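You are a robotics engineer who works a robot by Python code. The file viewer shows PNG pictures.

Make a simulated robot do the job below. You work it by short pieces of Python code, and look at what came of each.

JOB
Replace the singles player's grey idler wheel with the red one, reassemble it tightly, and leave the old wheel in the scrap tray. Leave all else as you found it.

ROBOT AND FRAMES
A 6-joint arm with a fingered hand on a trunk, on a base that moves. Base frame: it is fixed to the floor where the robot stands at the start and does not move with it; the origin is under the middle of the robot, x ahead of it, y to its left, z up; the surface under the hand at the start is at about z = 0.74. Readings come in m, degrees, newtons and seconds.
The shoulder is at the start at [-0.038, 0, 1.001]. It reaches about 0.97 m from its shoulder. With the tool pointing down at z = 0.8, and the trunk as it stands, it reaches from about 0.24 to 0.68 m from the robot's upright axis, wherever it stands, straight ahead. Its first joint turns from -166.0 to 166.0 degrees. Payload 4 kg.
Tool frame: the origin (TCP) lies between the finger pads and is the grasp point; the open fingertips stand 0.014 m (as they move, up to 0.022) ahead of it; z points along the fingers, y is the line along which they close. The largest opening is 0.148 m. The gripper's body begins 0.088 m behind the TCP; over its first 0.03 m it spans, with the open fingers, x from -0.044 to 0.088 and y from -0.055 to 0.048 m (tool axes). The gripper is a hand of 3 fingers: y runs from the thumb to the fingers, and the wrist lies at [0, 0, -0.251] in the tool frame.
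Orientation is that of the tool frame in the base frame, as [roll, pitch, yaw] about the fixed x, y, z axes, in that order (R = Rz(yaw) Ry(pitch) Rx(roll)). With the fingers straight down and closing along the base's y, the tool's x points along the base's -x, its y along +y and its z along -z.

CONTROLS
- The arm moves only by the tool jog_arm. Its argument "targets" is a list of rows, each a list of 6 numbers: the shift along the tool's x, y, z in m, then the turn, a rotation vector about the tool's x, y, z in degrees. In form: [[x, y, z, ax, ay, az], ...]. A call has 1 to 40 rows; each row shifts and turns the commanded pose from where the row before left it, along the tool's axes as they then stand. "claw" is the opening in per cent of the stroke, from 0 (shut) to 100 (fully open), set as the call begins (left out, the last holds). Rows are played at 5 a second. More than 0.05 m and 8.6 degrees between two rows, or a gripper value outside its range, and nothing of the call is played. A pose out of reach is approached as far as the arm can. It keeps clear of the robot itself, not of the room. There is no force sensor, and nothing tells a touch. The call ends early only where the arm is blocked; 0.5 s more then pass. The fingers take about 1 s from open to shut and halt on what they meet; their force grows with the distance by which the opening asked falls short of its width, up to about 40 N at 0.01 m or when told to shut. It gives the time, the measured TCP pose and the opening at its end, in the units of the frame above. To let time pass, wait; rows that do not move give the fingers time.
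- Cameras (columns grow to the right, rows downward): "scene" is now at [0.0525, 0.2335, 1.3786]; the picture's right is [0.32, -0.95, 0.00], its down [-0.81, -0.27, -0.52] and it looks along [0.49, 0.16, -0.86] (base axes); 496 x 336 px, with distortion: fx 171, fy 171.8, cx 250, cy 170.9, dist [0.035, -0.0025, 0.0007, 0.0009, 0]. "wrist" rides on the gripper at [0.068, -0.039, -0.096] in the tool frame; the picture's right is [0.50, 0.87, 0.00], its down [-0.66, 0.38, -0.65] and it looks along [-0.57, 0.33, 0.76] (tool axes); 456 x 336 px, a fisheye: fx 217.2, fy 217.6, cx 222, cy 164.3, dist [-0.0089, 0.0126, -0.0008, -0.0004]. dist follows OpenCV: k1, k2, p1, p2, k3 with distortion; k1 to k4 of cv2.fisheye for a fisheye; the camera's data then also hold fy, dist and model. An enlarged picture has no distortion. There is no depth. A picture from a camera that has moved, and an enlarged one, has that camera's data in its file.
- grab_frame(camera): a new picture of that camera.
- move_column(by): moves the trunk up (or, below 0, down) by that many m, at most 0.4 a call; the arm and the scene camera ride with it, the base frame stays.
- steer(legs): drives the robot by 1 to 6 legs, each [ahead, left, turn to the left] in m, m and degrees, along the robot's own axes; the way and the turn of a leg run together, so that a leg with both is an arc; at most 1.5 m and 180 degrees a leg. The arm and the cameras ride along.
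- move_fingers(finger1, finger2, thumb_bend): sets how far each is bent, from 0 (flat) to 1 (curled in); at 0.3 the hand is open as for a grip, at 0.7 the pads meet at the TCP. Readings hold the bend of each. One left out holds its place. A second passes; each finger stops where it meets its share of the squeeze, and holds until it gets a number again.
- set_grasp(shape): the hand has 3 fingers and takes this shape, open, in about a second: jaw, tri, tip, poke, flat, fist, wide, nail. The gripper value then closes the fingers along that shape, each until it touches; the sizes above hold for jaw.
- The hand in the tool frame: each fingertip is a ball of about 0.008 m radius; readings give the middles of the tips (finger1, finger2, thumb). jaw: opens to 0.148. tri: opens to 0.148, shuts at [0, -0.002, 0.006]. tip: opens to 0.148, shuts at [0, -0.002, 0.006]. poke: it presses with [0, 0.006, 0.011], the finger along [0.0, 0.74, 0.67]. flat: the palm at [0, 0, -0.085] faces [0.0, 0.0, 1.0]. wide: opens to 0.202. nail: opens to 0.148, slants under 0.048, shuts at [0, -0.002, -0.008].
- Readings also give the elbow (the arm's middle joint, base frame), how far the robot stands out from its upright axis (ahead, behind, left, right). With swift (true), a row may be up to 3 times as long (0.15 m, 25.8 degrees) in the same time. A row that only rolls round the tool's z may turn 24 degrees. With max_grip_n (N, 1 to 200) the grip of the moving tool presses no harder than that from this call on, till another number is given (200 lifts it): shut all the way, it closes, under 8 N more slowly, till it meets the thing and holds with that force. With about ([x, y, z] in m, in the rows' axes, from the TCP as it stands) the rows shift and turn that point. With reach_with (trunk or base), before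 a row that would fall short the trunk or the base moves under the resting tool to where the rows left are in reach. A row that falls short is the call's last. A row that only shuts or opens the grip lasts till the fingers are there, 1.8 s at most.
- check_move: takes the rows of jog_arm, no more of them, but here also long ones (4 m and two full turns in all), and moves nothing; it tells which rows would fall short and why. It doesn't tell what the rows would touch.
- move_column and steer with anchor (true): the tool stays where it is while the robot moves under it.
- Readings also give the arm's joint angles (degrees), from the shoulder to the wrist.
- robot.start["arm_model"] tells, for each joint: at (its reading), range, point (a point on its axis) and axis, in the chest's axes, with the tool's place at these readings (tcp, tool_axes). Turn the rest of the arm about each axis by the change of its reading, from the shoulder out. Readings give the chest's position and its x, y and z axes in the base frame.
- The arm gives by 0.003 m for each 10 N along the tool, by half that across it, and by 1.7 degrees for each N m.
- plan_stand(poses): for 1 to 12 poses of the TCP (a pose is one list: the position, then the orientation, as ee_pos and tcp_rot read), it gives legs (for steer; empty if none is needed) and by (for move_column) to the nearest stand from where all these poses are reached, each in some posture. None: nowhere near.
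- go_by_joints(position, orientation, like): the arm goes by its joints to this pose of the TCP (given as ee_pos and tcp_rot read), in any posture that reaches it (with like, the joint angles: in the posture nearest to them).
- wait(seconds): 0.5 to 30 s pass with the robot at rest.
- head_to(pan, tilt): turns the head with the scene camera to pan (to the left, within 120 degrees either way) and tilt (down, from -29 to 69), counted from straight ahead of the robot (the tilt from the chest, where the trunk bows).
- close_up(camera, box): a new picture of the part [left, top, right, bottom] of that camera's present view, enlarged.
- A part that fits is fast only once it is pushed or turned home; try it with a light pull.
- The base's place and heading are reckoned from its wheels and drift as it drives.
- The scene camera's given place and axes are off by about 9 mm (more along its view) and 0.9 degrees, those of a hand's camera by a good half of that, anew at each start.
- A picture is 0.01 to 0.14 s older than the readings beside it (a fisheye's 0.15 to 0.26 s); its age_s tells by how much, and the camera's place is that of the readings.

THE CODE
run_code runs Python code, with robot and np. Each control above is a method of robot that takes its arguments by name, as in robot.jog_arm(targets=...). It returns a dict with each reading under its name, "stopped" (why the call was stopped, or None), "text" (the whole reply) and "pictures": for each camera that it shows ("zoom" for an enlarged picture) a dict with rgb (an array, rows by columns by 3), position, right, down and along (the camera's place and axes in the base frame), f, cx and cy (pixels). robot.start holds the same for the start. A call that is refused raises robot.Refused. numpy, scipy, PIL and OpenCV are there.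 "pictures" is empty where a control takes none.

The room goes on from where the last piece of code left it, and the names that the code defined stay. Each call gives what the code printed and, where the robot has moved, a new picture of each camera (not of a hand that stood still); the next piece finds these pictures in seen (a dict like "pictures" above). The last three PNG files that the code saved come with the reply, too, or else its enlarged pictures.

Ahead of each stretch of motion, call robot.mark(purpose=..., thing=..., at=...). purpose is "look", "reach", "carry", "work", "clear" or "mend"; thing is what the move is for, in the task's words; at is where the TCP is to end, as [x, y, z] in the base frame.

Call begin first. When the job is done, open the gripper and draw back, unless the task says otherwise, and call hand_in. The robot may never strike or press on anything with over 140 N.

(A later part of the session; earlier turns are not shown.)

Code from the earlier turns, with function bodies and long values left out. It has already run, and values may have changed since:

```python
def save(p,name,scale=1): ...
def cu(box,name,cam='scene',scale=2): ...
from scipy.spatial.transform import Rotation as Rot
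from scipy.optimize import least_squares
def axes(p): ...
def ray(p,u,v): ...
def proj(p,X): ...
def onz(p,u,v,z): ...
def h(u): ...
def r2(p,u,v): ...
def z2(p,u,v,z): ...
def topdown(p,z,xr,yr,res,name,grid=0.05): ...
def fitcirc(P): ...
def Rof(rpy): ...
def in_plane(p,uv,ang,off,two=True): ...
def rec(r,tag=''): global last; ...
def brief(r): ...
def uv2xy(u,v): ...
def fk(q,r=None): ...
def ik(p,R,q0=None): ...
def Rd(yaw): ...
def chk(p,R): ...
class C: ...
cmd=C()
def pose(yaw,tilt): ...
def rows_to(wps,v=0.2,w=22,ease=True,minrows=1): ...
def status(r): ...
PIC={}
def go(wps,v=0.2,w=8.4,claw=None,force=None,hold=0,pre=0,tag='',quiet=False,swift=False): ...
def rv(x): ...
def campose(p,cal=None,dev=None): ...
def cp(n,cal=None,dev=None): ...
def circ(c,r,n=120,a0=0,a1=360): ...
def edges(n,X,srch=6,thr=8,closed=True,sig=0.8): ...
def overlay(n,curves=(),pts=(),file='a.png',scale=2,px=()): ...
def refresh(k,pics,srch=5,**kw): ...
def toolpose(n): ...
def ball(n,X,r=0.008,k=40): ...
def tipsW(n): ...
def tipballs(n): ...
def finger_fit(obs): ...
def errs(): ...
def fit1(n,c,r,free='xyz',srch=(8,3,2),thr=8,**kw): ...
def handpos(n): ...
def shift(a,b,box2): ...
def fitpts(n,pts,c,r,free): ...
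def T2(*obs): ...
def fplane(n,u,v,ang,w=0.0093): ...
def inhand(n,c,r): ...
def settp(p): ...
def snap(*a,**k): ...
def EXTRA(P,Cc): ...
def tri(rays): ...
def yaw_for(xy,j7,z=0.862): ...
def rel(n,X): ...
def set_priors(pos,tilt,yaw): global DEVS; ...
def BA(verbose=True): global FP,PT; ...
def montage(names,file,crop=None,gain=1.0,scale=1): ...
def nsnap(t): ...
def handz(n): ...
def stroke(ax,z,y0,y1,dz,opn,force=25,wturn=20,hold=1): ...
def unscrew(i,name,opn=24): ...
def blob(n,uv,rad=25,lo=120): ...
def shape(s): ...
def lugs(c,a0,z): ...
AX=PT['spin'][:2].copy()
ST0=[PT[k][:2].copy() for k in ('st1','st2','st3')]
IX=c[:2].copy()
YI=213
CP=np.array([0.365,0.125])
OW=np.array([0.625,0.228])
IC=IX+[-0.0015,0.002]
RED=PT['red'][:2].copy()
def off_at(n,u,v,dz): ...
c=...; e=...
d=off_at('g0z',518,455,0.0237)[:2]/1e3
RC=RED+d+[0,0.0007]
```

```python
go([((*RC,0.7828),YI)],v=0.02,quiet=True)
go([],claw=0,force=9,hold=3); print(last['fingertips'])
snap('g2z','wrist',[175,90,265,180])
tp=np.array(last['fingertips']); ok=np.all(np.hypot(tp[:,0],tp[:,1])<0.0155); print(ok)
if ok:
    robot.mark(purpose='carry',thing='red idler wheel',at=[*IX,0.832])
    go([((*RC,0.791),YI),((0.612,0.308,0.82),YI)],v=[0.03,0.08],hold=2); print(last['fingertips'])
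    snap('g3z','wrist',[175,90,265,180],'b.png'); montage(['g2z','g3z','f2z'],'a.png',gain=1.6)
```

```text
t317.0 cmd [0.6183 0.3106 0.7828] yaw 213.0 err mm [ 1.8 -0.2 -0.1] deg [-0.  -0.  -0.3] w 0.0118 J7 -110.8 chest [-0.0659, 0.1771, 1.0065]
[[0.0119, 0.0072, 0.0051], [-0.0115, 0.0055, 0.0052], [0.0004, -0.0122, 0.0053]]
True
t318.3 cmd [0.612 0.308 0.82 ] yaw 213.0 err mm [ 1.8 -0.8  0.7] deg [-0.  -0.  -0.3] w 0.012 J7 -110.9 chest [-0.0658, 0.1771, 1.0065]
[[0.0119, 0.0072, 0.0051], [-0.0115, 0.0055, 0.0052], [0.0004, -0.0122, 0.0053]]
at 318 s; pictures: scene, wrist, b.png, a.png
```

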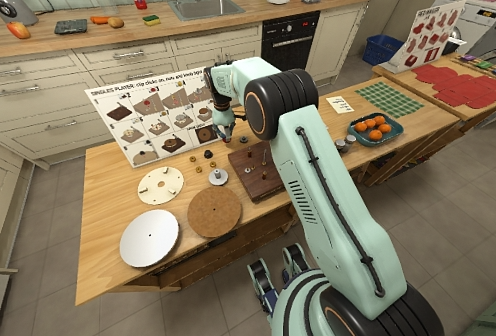

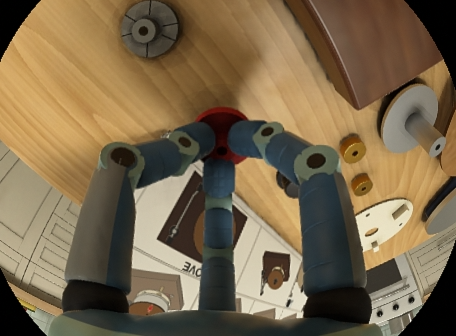

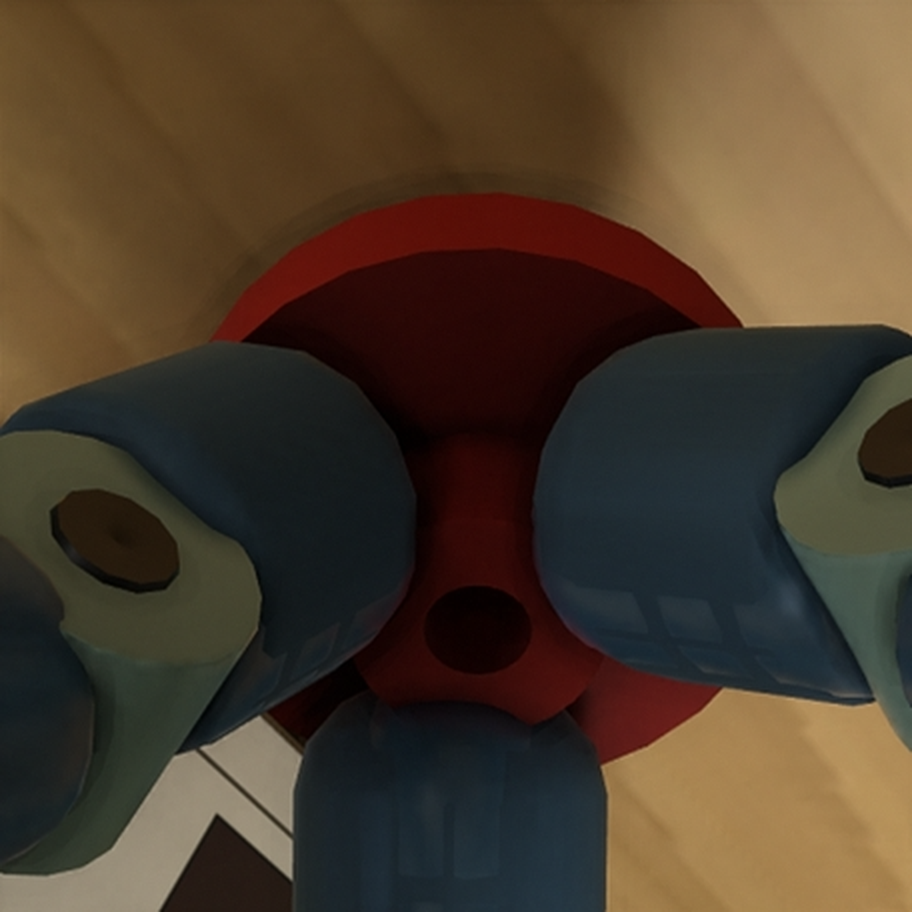

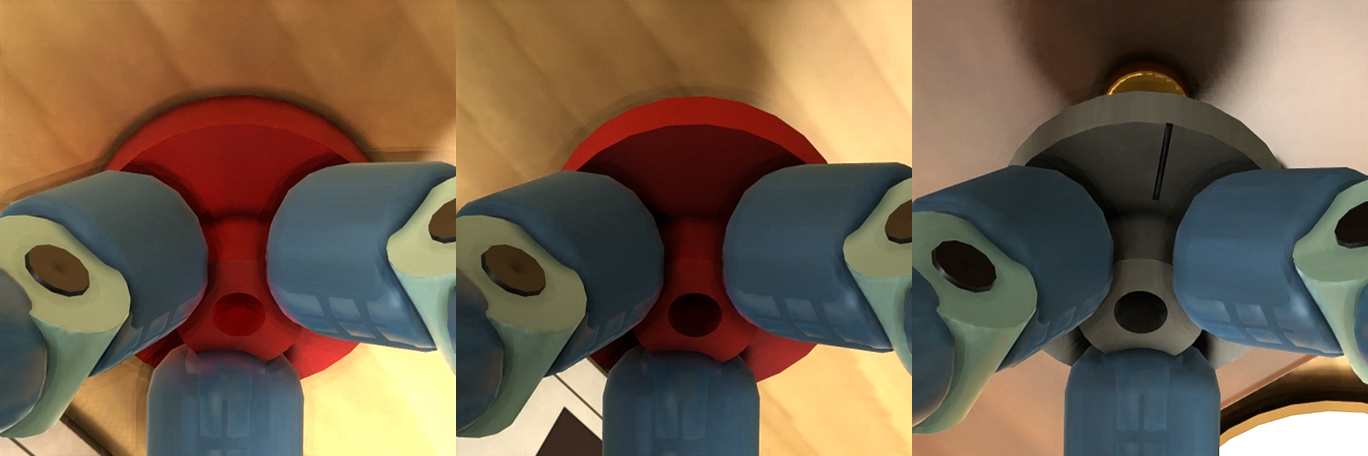

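```python
def fitbody(obs,p0,tilt=True,verbose=True):
    """obs: list of (pic, r, h, [2x px]); body origin on its axis; returns origin, axis (base frame)"""
    D=[(cp(n)['position'],np.array([r2(cp(n),*a)[1] for a in pts]),r,hh) for n,r,hh,pts in obs]
    def f(x):
        a=np.array([x[3],x[4],1.]) if tilt else np.array([0,0,1.]); a/=np.linalg.norm(a); out=[]
        for o,d,r,hh in D:
            c=x[:3]+a*hh; t=((c-o)@a)/(d@a); P=o+d*t[:,None]; out.append((np.linalg.norm(P-c,axis=1)-r)*1e3)
        return np.concatenate(out+[x[3:]*0.1])
    s=least_squares(f,np.r_[p0,0,0],x_scale=[1e-3]*3+[1e-2]*2,loss='soft_l1',f_scale=0.15); a=np.array([*s.x[3:],1.]); a/=np.linalg.norm(a)
    if verbose: print('rms mm',np.std(s.fun).round(3),'max',np.abs(s.fun).max().round(2),'origin rel',rel(obs[0][0],s.x[:3]),'tilt deg',np.degrees(s.x[3:]).round(1))
    return s.x[:3],a
RW=0.0204
o,a=fitbody([('g3z',0.0033,0.018,[(424,630),(531,630),(478,586),(478,674)]),('g3z',0.008,0.018,[(355,662),(385,702),(530,724),(600,660)]),
 ('g3z',RW,0.008,[(245,343),(310,290),(352,271),(430,251),(500,248),(570,259),(640,287),(695,326),(602,765),(660,737),(722,688),(272,715)]),
 ('g3z',RW,0.0,[(215,340),(245,292),(298,245),(355,213),(430,195),(505,193),(572,205),(635,230),(695,272),(742,325)])],cmd.p-[0,0,0.021])
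# the grey wheel, known to be level while on its pin
o2,a2=fitbody([('f1z',0.0033,0.018,[(508,625),(500,600),(502,643)]),('f1z',0.008,0.018,[(330,650),(360,698),(530,707),(578,655),(450,519)]),
 ('f1z',RW,0.008,[(240,320),(310,275),(440,247),(517,250),(600,275),(680,322),(245,693),(320,733),(600,735),(690,690)]),
 ('f1z',RW,0.0,[(197,317),(222,283),(275,237),(335,205),(440,184),(512,188),(585,208),(660,250),(722,320)])],PIC['f1z']['cmd'][0]-[0,0,0.021])
```

```text
rms mm 0.095 max 0.3 origin rel [ -1.1   1.3 -19.4] tilt deg [-0.5 -2.4]
rms mm 0.149 max 0.48 origin rel [ -0.2   0.1 -20.1] tilt deg [0.8 0.3]
at 318 s; pictures: none, as the robot has not moved
```

```python
def tiltvec(a):
    """rotation vector (deg) that turns axis a upright"""
    v=np.cross(a,[0,0,1.]); return np.degrees(v/np.linalg.norm(v)*np.arcsin(np.linalg.norm(v)))
TV=tiltvec(a); print(TV)
p_,R_=toolpose('g3z'); BODY=R_.T@(o-p_); BAX=R_.T@a
boff=Rot.from_rotvec(TV,degrees=True).apply(o-p_); print(boff)
H=IX-boff[:2]+[-0.0015,0.0017]
go([((0.595,0.30,0.88),YI),((0.53,0.275,0.922),YI,TV*0.5),((0.44,0.245,0.922),YI,TV),((*H,0.905),YI,TV),((*H,0.875),YI,TV),((*H,0.8635),YI,TV)],v=[0.16,0.2,0.2,0.12,0.08,0.035],hold=3)
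snap('h0z','wrist',[175,90,265,180],'a.png'); snap('h0s','scene',[240,150,266,176],'b.png'); snap('h0w','wrist',[120,40,330,200],'c.png')
```

```text
[-2.3494  0.5205  0.    ]
[-0.0013  0.0005 -0.0194]
t321.6 cmd [0.4244 0.2409 0.8635] yaw 213.0 err mm [ 1.4 -1.3  2.2] deg [0.1 0.3 0. ] w 0.0117 J7 -111.9 chest [-0.0659, 0.1771, 1.0065]
at 322 s; pictures: scene, wrist, a.png, b.png, c.png
```

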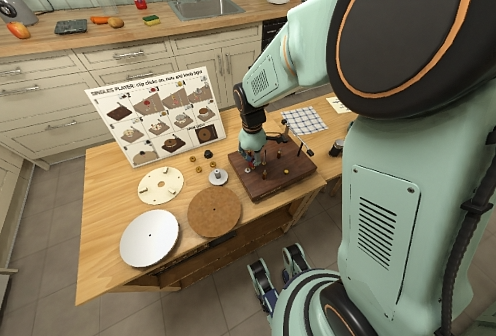

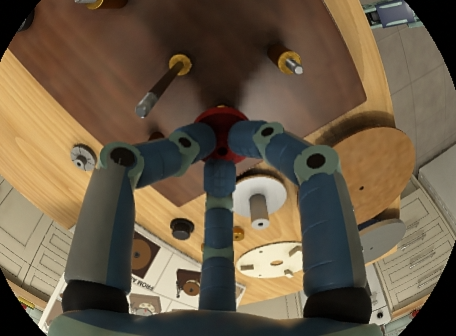

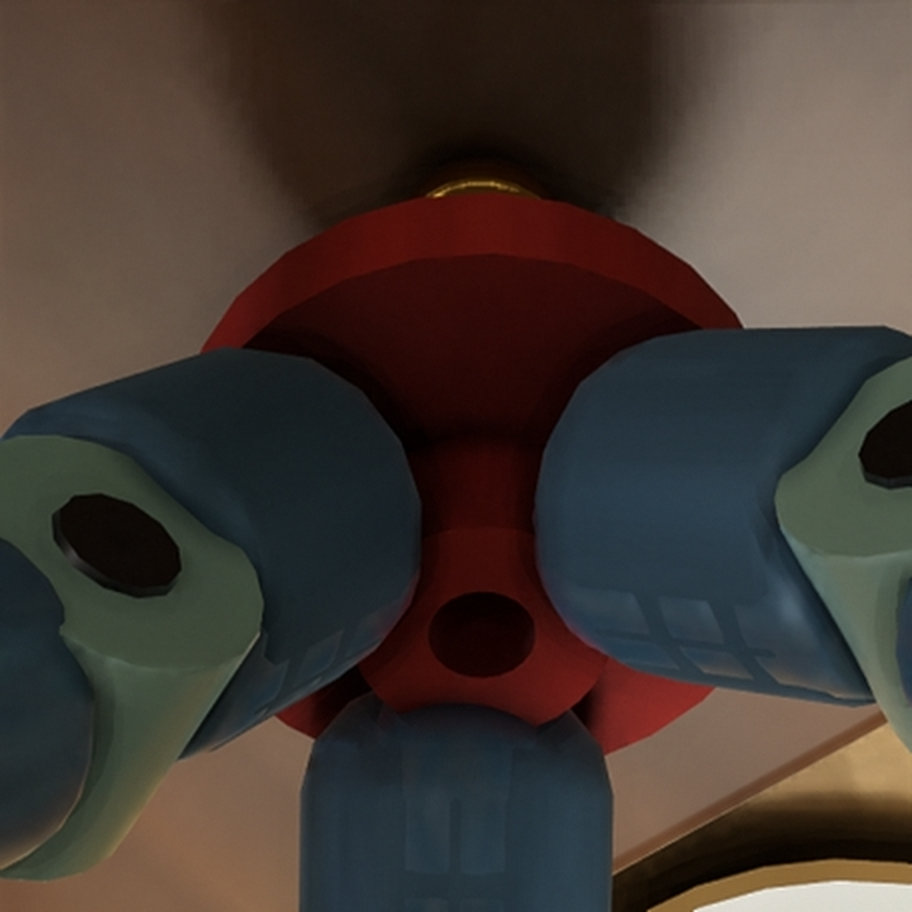

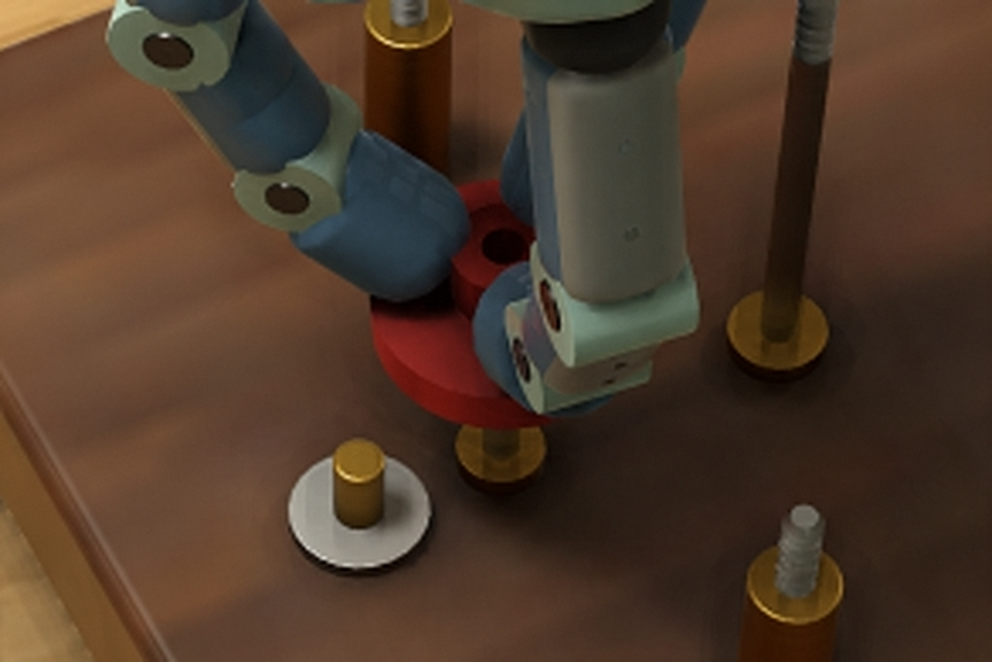

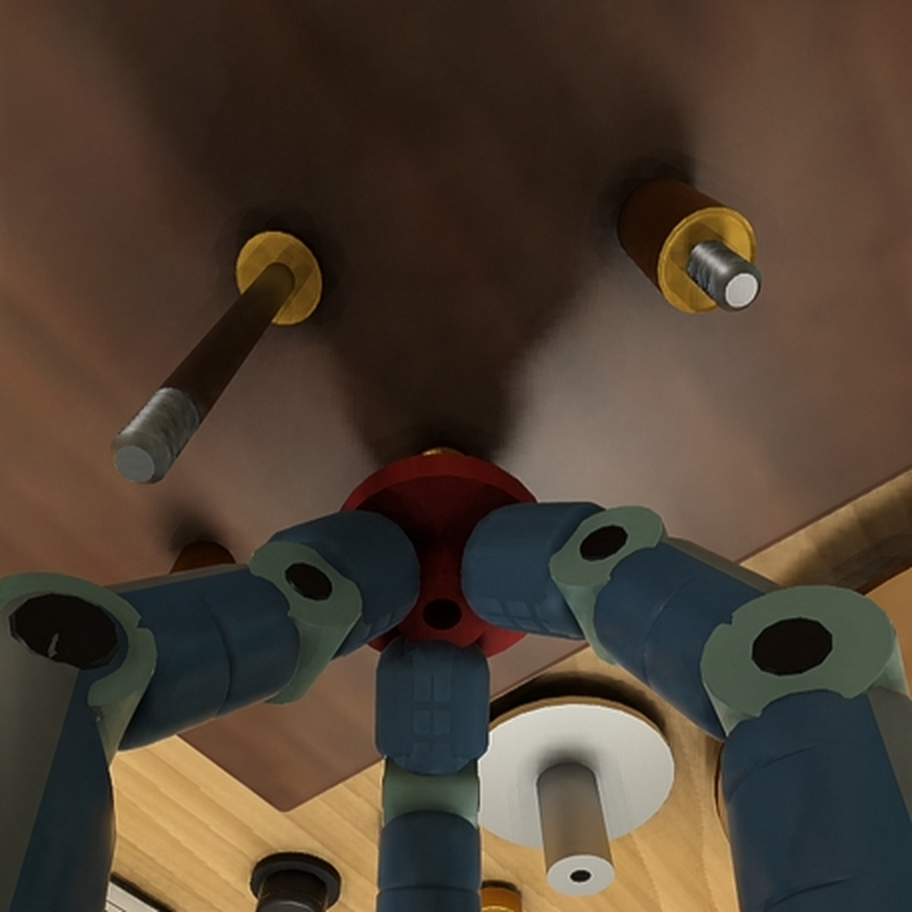

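```python
LM=dict(spin=PT['spin'],st1=PT['st1'],st2=PT['st2'],st3=PT['st3'],motor=PT['motor'],pin=np.r_[IX,0.835],spcol=np.r_[AX,0.8085])
def locate(obs,circs=(),apply=(),sig=(0.0012,0.2,0.35),verbose=True):
    """obs: (pic, 3D point, u, v) of one wrist pose; circs: (pic, centre, r, pts). Sets dev of those pictures."""
    pr=np.r_[[sig[0]]*3,np.radians([sig[1],sig[1],sig[2]])]
    def f(x):
        out=[x/pr]
        for n,X,u,v in obs:
            o,d=r2(cp(n,dev=x),u,v); w=np.array(X)-o; out.append((w-d*(w@d))/0.00015)
        for n,c,r,pts in circs:
            q=cp(n,dev=x); P=np.array([z2(q,*a,c[2]) for a in pts]); out.append((np.linalg.norm(P[:,:2]-c[:2],axis=1)-r)/0.0002)
        return np.concatenate(out)
    s=least_squares(f,np.zeros(6),x_scale=1e-3,loss='soft_l1',f_scale=2)
    for n in {o[0] for o in obs}|{o[0] for o in circs}|set(apply): PIC[n]['dev']=s.x
    if verbose: print('dev mm',(s.x[:3]*1e3).round(2),'deg',np.degrees(s.x[3:]).round(2),'res',np.abs(s.fun[6:]).max().round(1))
    return s.x
print('pin collar (scene)',fitpts('h0s',[(456,450),(546,450),(500,484),(470,475),(532,473)],[*IX,0.809],0.007,'xyr'))
locate([('h0w',LM['spin'],135,463),('h0w',LM['st1'],741,290)],[('h0w',np.r_[ST0[0],0.8423],0.0071,[(658,265),(715,208),(755,245),(700,312)]),('h0w',LM['spcol'],0.008,[(236,265),(272,231),(323,285),(287,324)])],apply=['h0z'])
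print('pin collar (wrist)',fitpts('h0z',[(427,196),(455,182),(485,177),(515,183),(540,197)],[*IX,0.809],0.007,'xy'))
o,a=fitbody([('h0z',0.0033,0.018,[(428,634),(535,634),(482,591),(482,678)]),('h0z',0.008,0.018,[(358,668),(388,707),(535,726),(606,662),(480,527)]),
 ('h0z',RW,0.008,[(243,347),(310,297),(355,275),(430,257),(500,253),(570,263),(640,290),(695,328),(606,754),(665,725),(715,688),(275,715)]),
 ('h0z',RW,0.0,[(202,351),(237,299),(292,250),(355,214),(430,198),(500,194),(572,206),(635,231),(692,272),(742,327)])],cmd.p-[0,0,0.021])
print('wheel bottom',o,'offset from pin',(o[:2]-IX)*1e3)
print('scene: hole',z2(cp('h0s'),503,246,o[2]+0.018),'expected',o+a*0.018, 'rim',fitpts('h0s',[(374,345),(390,382),(430,412),(490,428),(540,426)],o,RW,'xy'))
```

```text
pin collar (scene) (array([0.4242, 0.2395, 0.809 , 0.0071]), array([-0.08,  0.08, -0.01,  0.13, -0.12]))
dev mm [-0.37 -0.22 -1.23] deg [-0.14  0.11 -0.25] res 1.4
pin collar (wrist) (array([0.4238, 0.24  , 0.809 , 0.007 ]), array([ 0.03, -0.04,  0.02, -0.01,  0.01]))
rms mm 0.083 max 0.17 origin rel [ -1.3   0.2 -19.4] tilt deg [-0.1  2.6]
wheel bottom [0.4238 0.2398 0.8433] offset from pin [-0.8455  0.0702]
scene: hole [0.4239 0.2402 0.8613] expected [0.4237 0.2406 0.8612] rim (array([0.4237, 0.2399, 0.8433, 0.0204]), array([-0.28,  0.31,  0.07, -0.18,  0.01]))
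at 322 s; pictures: none, as the robot has not moved
```

```python
def aim(n,o,target,tv,yaw=None):
    """command position that brings the held point o (seen in picture n, at the present pose) to target, with hand tilt tv"""
    p,R=toolpose(n); b=cmd.R.T@(o-p); Rn=pose(cmd.yaw if yaw is None else yaw,Rot.from_rotvec(tv,degrees=True).as_matrix())
    return cmd.p+(np.array(target)-o)-(Rn-cmd.R)@b
PIN=np.array([0.4243,0.2397]); TV2=TV*0.25
P1=aim('h0z',o,[*PIN,0.838],TV2); print(P1)
go([(P1,YI,TV2),(P1-[0,0,0.010],YI,TV2)],v=[0.02,0.015],hold=2)
snap('h1z','wrist',[175,90,265,180],'a.png'); snap('h1s','scene',[240,150,266,176],'b.png'); print(last['fingertips'])
```

```text
[0.4248 0.2402 0.8582]
t323.3 cmd [0.4248 0.2402 0.8482] yaw 213.0 err mm [ 0.6 -2.6  0.6] deg [ 0.   0.2 -0.1] w 0.0118 J7 -114.6 chest [-0.0659, 0.1771, 1.0065]
[[0.0123, 0.0069, 0.0047], [-0.0118, 0.0071, 0.0055], [0.0004, -0.0118, 0.0048]]
at 323 s; pictures: scene, wrist, a.png, b.png
```

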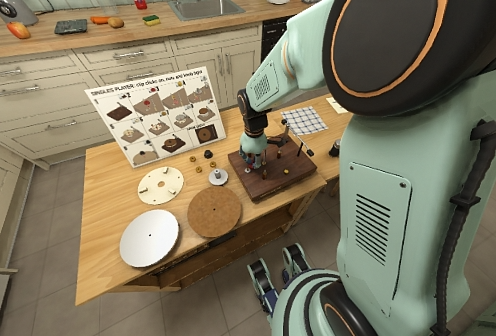

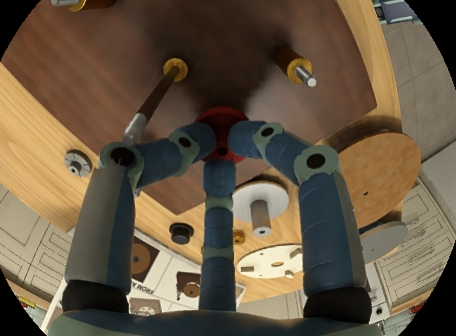

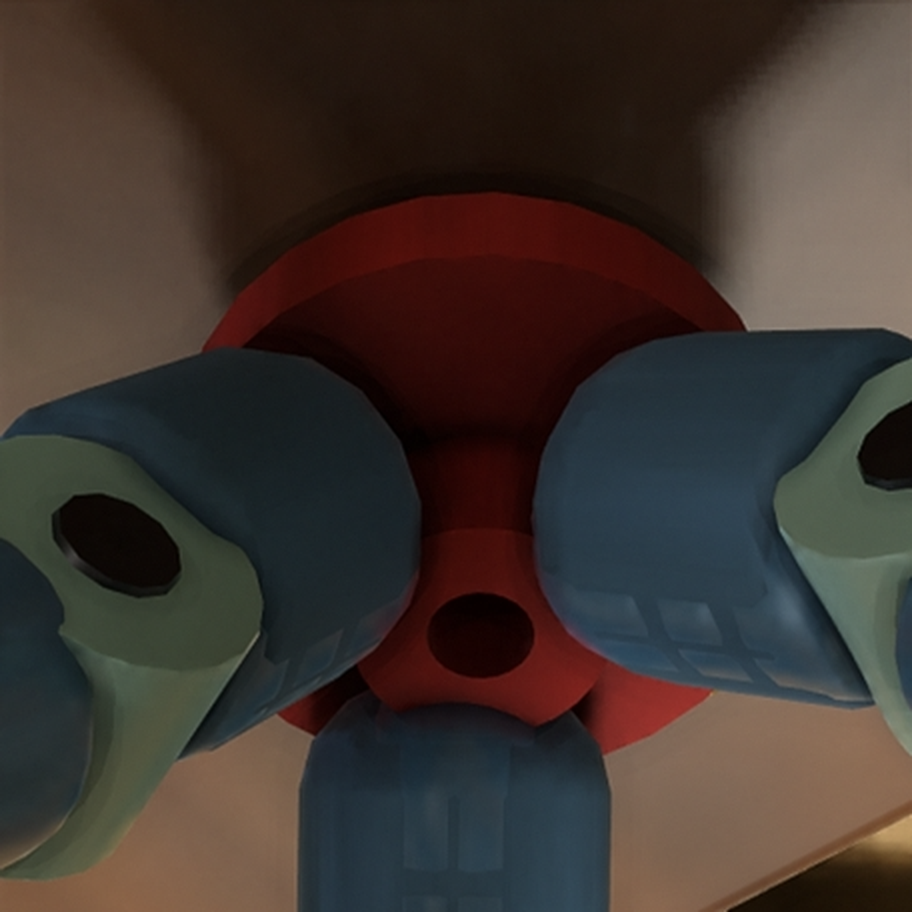

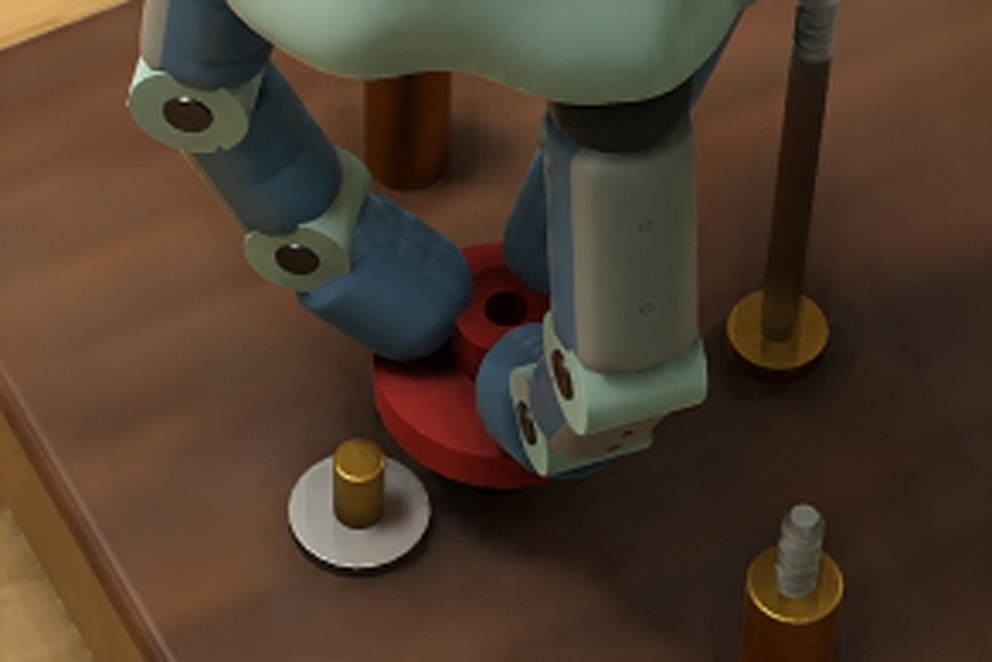

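```python
P2=cmd.p.copy()
go([((P2[0]-0.0002,P2[1]+0.0004,0.8298),YI,TV2)],v=0.02,hold=2)
snap('h2z','wrist',[175,90,265,180]); print(last['fingertips'])
robot.mark(purpose='clear',thing='red idler wheel',at=[*IX,0.87])
go([],claw=18,hold=3)
snap('h3z','wrist',[175,90,265,180]); montage(['h2z','h3z','f1z'],'a.png',gain=1.6)
go([((*cmd.p[:2],0.87),YI,(0,0,0))],v=0.09,quiet=True)
robot.mark(purpose='reach',thing='clip',at=[*CP,0.82])
go([((*cmd.p[:2],0.905),YI),((0.41,0.215,0.92),YI),((0.37,0.135,0.91),YI),((*CP,0.86),YI),((*CP,0.836),YI)],v=[0.15,0.15,0.2,0.15,0.07],hold=3,claw=16)
snap('i0z','wrist',[175,90,265,180],'c.png'); snap('h4s','scene',[243,155,263,175],'b.png')
```

```text
t324.8 cmd [0.4246 0.2406 0.8298] yaw 213.0 err mm [ 1.1 -1.7  3. ] deg [ 0.1  0.1 -0.1] w 0.0128 J7 -114.4 chest [-0.066, 0.177, 1.0065]
[[0.0123, 0.0069, 0.0047], [-0.0111, 0.0062, 0.0048], [0.0004, -0.0118, 0.0048]]
t326.3 cmd [0.4246 0.2406 0.8298] yaw 213.0 err mm [ 1.  -1.   1.3] deg [ 0.   0.2 -0.1] w 0.0274 J7 -114.4 chest [-0.0659, 0.1771, 1.0065]
t330.2 cmd [0.365 0.125 0.836] yaw 213.0 err mm [-0.3 -0.2  0. ] deg [-0.  -0.   0.1] w 0.0228 J7 -135.1 chest [-0.0659, 0.177, 1.0065]
at 330 s; pictures: scene, wrist, a.png, c.png, b.png
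```

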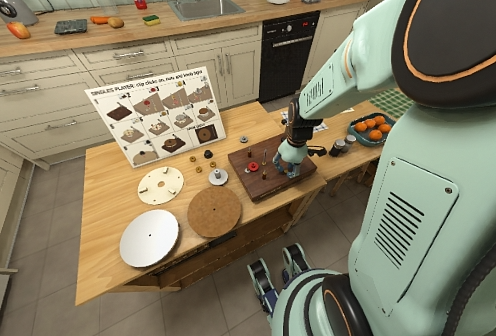

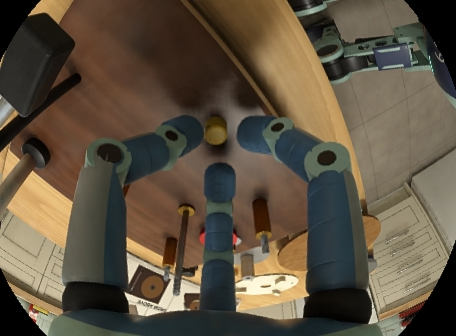

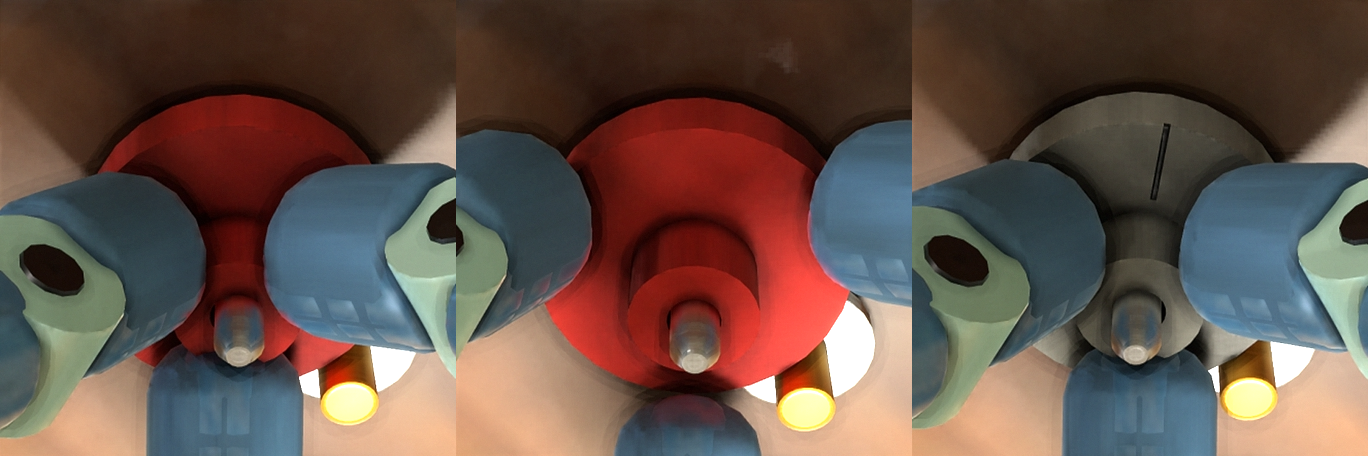

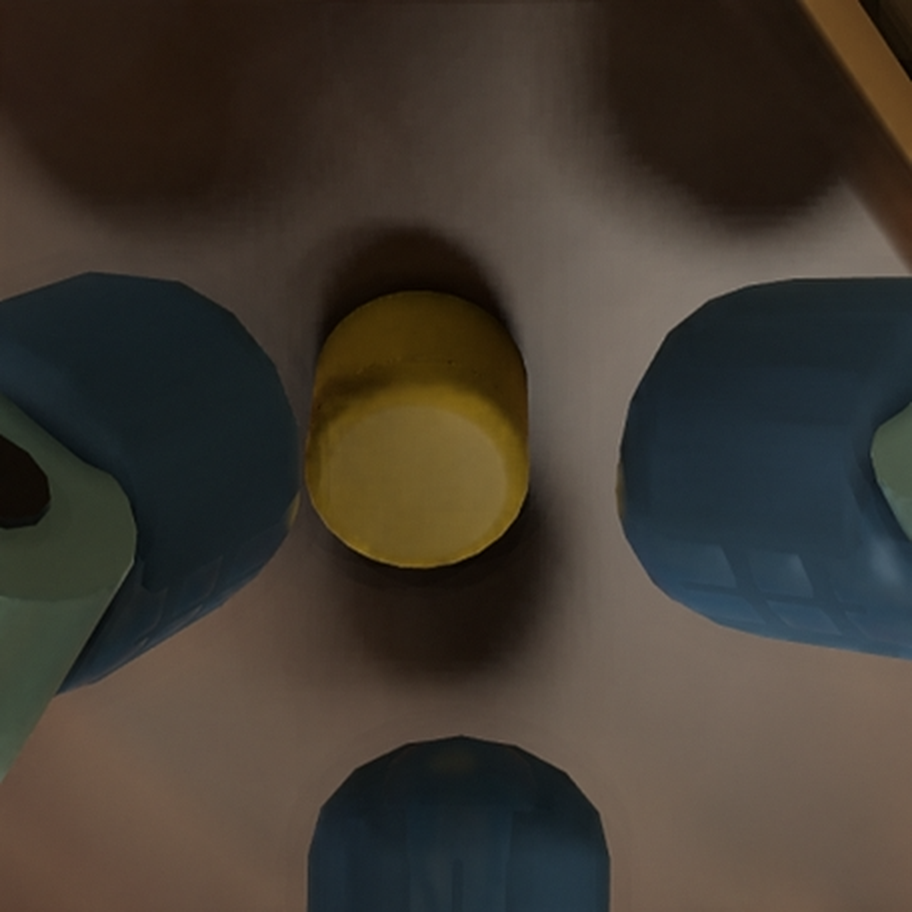

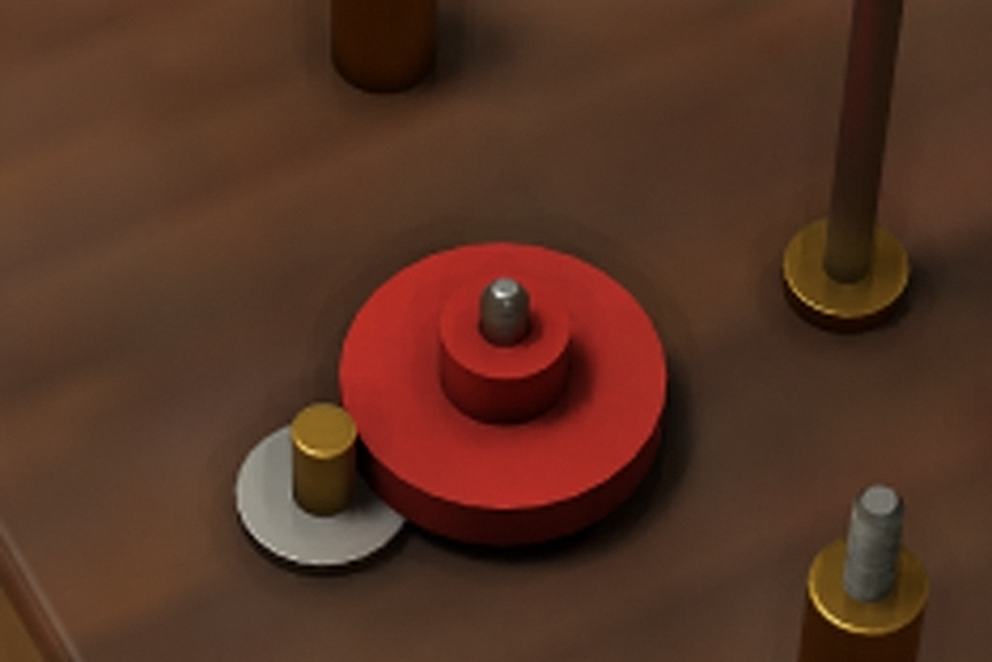

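```python
import inspect
print(cmd.p, cmd.yaw, cmd.tilt)
snap('i1z','wrist',[175,90,265,180],'i1z.png')
print(off_at('i1z',418,475,0.0165))
```

```text
[0.365 0.125 0.836] 213.0 [[1. 0. 0.]
 [0. 1. 0.]
 [0. 0. 1.]]
[  1.78  -2.39 -16.5 ]
at 330 s; pictures: i1z.png
```

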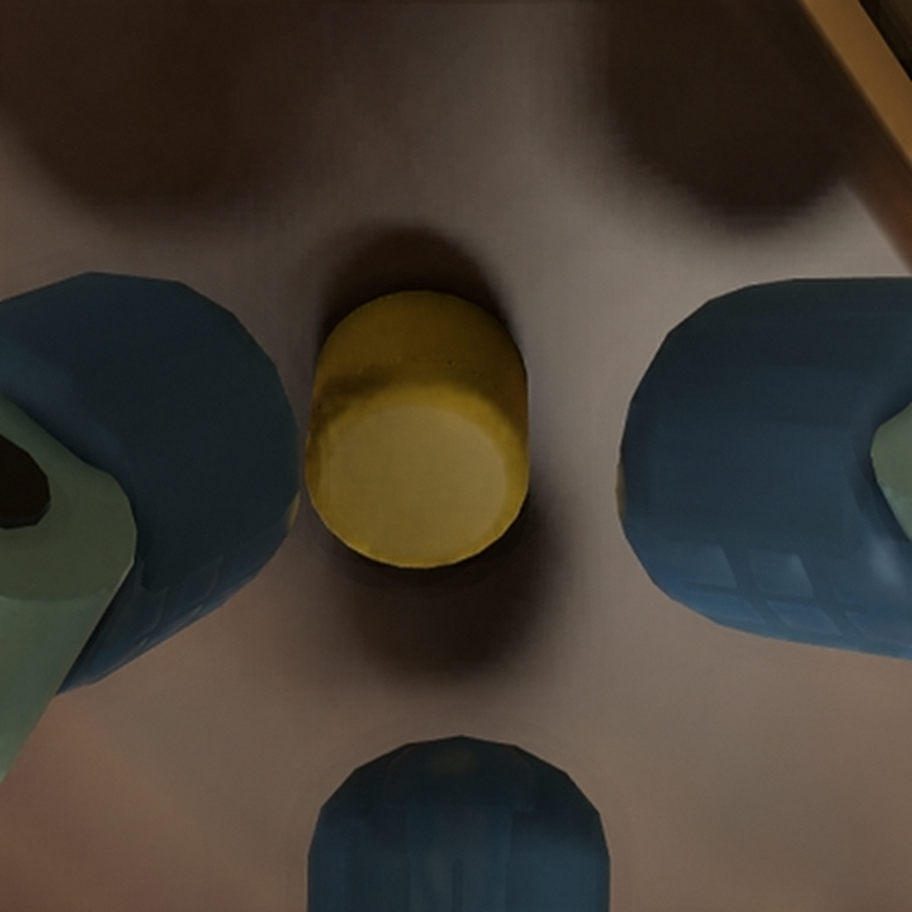

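```python
robot.mark(purpose='reach',thing='yellow clip',at=[0.3668,0.1226,0.821])
go([((0.3668,0.1226,0.830),213),((0.3668,0.1226,0.821),213)],v=[0.04,0.03],hold=1)
go([],claw=0,force=26,hold=2)
print(np.array(last['fingertips']).round(4))
def tipr(r=None):
    r=r or last; R=Rof(r['tcp_rot']); T=np.array(r['fingertips'])
    return T
snap('i2z','wrist',[175,90,265,180],'i2z.png')
print({k:v for k,v in last.items() if k not in ('pictures','text','cmd')})
```

```text
t331.2 cmd [0.3668 0.1226 0.821 ] yaw 213.0 err mm [ 1.3 -1.5  2.7] deg [-0.  -0.   0.1] w 0.0228 J7 -135.6 chest [-0.0658, 0.177, 1.0065]
t332.7 cmd [0.3668 0.1226 0.821 ] yaw 213.0 err mm [ 1.1 -1.4  2.8] deg [-0.1  0.1 -0.1] w 0.0089 J7 -135.6 chest [-0.0659, 0.1771, 1.0065]
[[ 0.0043  0.0062  0.002 ]
 [-0.0088 -0.0019  0.0018]
 [-0.0002 -0.0031  0.0011]]
{'stopped': None, 'time': 332.7, 'ee_pos': [0.3679, 0.1212, 0.8238], 'tcp_rot': [-180.0, -0.1, -147.1], 'gripper_width': 0.0089, 'shape': 'tri', 'bend': [0.72, 0.72, 0.69], 'fingertips': [[0.0043, 0.0062, 0.002], [-0.0088, -0.0019, 0.0018], [-0.0002, -0.0031, 0.0011]], 'joint angles': [14.9, 11.3, 0.0, 122.3, 4.8, 35.7, -135.6], 'elbow': [0.1414, 0.1689, 1.333], "joints allow a turn about the tool's z of": [310.0, -30.0], 'trunk travel left (down, up)': [-0.15, 0.167], 'robot x, y, heading': [0.0015, 0.1832, 5.9], 'stands out': [0.415, 0.316, 0.353, 0.26], 'chest position': [-0.0659, 0.1771, 1.0065], 'chest axes': [[0.9753, 0.1015, -0.196], [-0.1035, 0.9946, 0.0], [0.195, 0.0203, 0.9806]], 'head pan, tilt': [-21.9, 55.9]}
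at 333 s; pictures: scene, wrist, i2z.png
```

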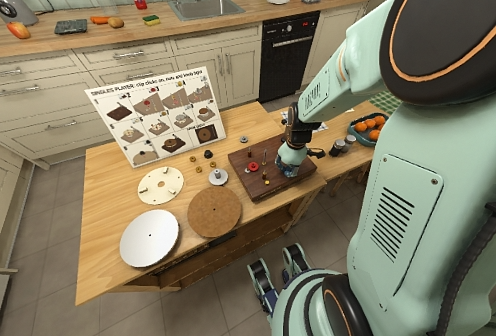

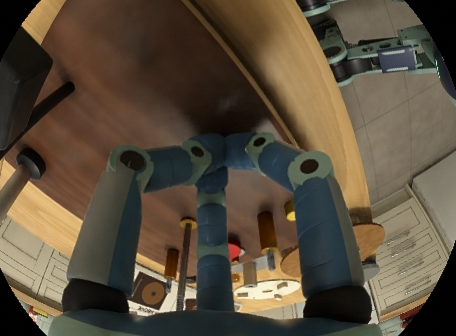

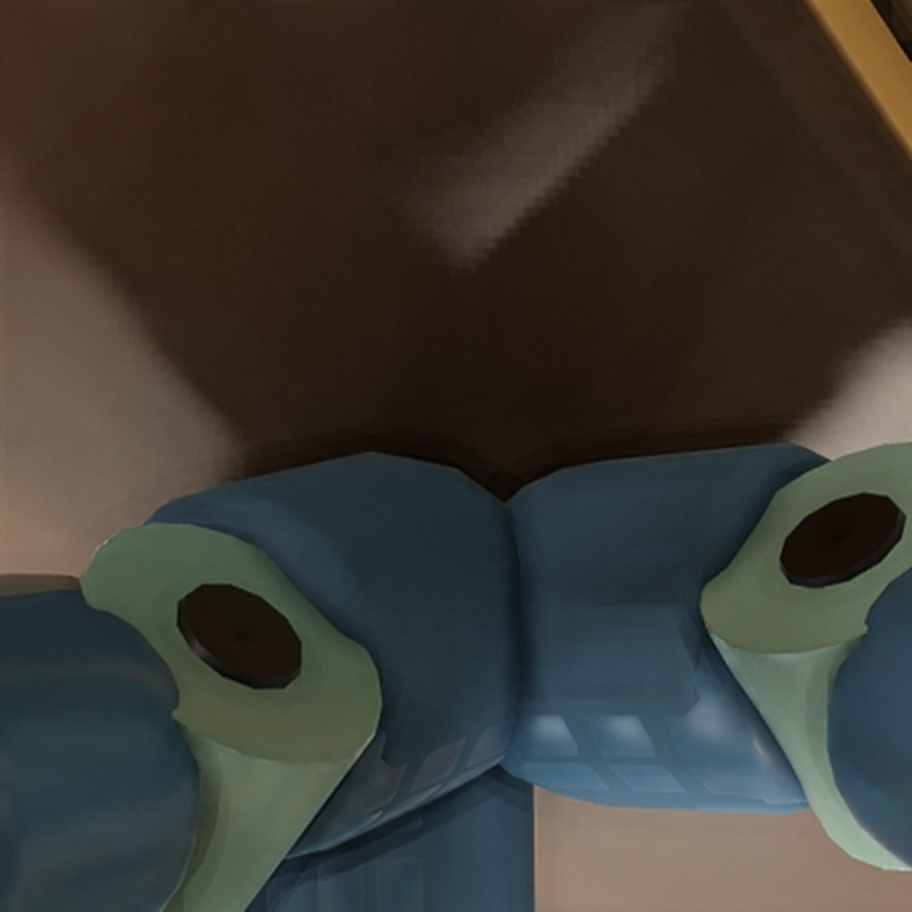

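```python
snap('j0s','scene',[222,125,322,205],'j0s.png')
snap('j0w','wrist',[250,175,330,255],'j0w.png')
snap('j0t','scene',[235,150,285,200],'j0t.png')
```

```text
at 333 s; pictures: j0s.png, j0w.png, j0t.png
```

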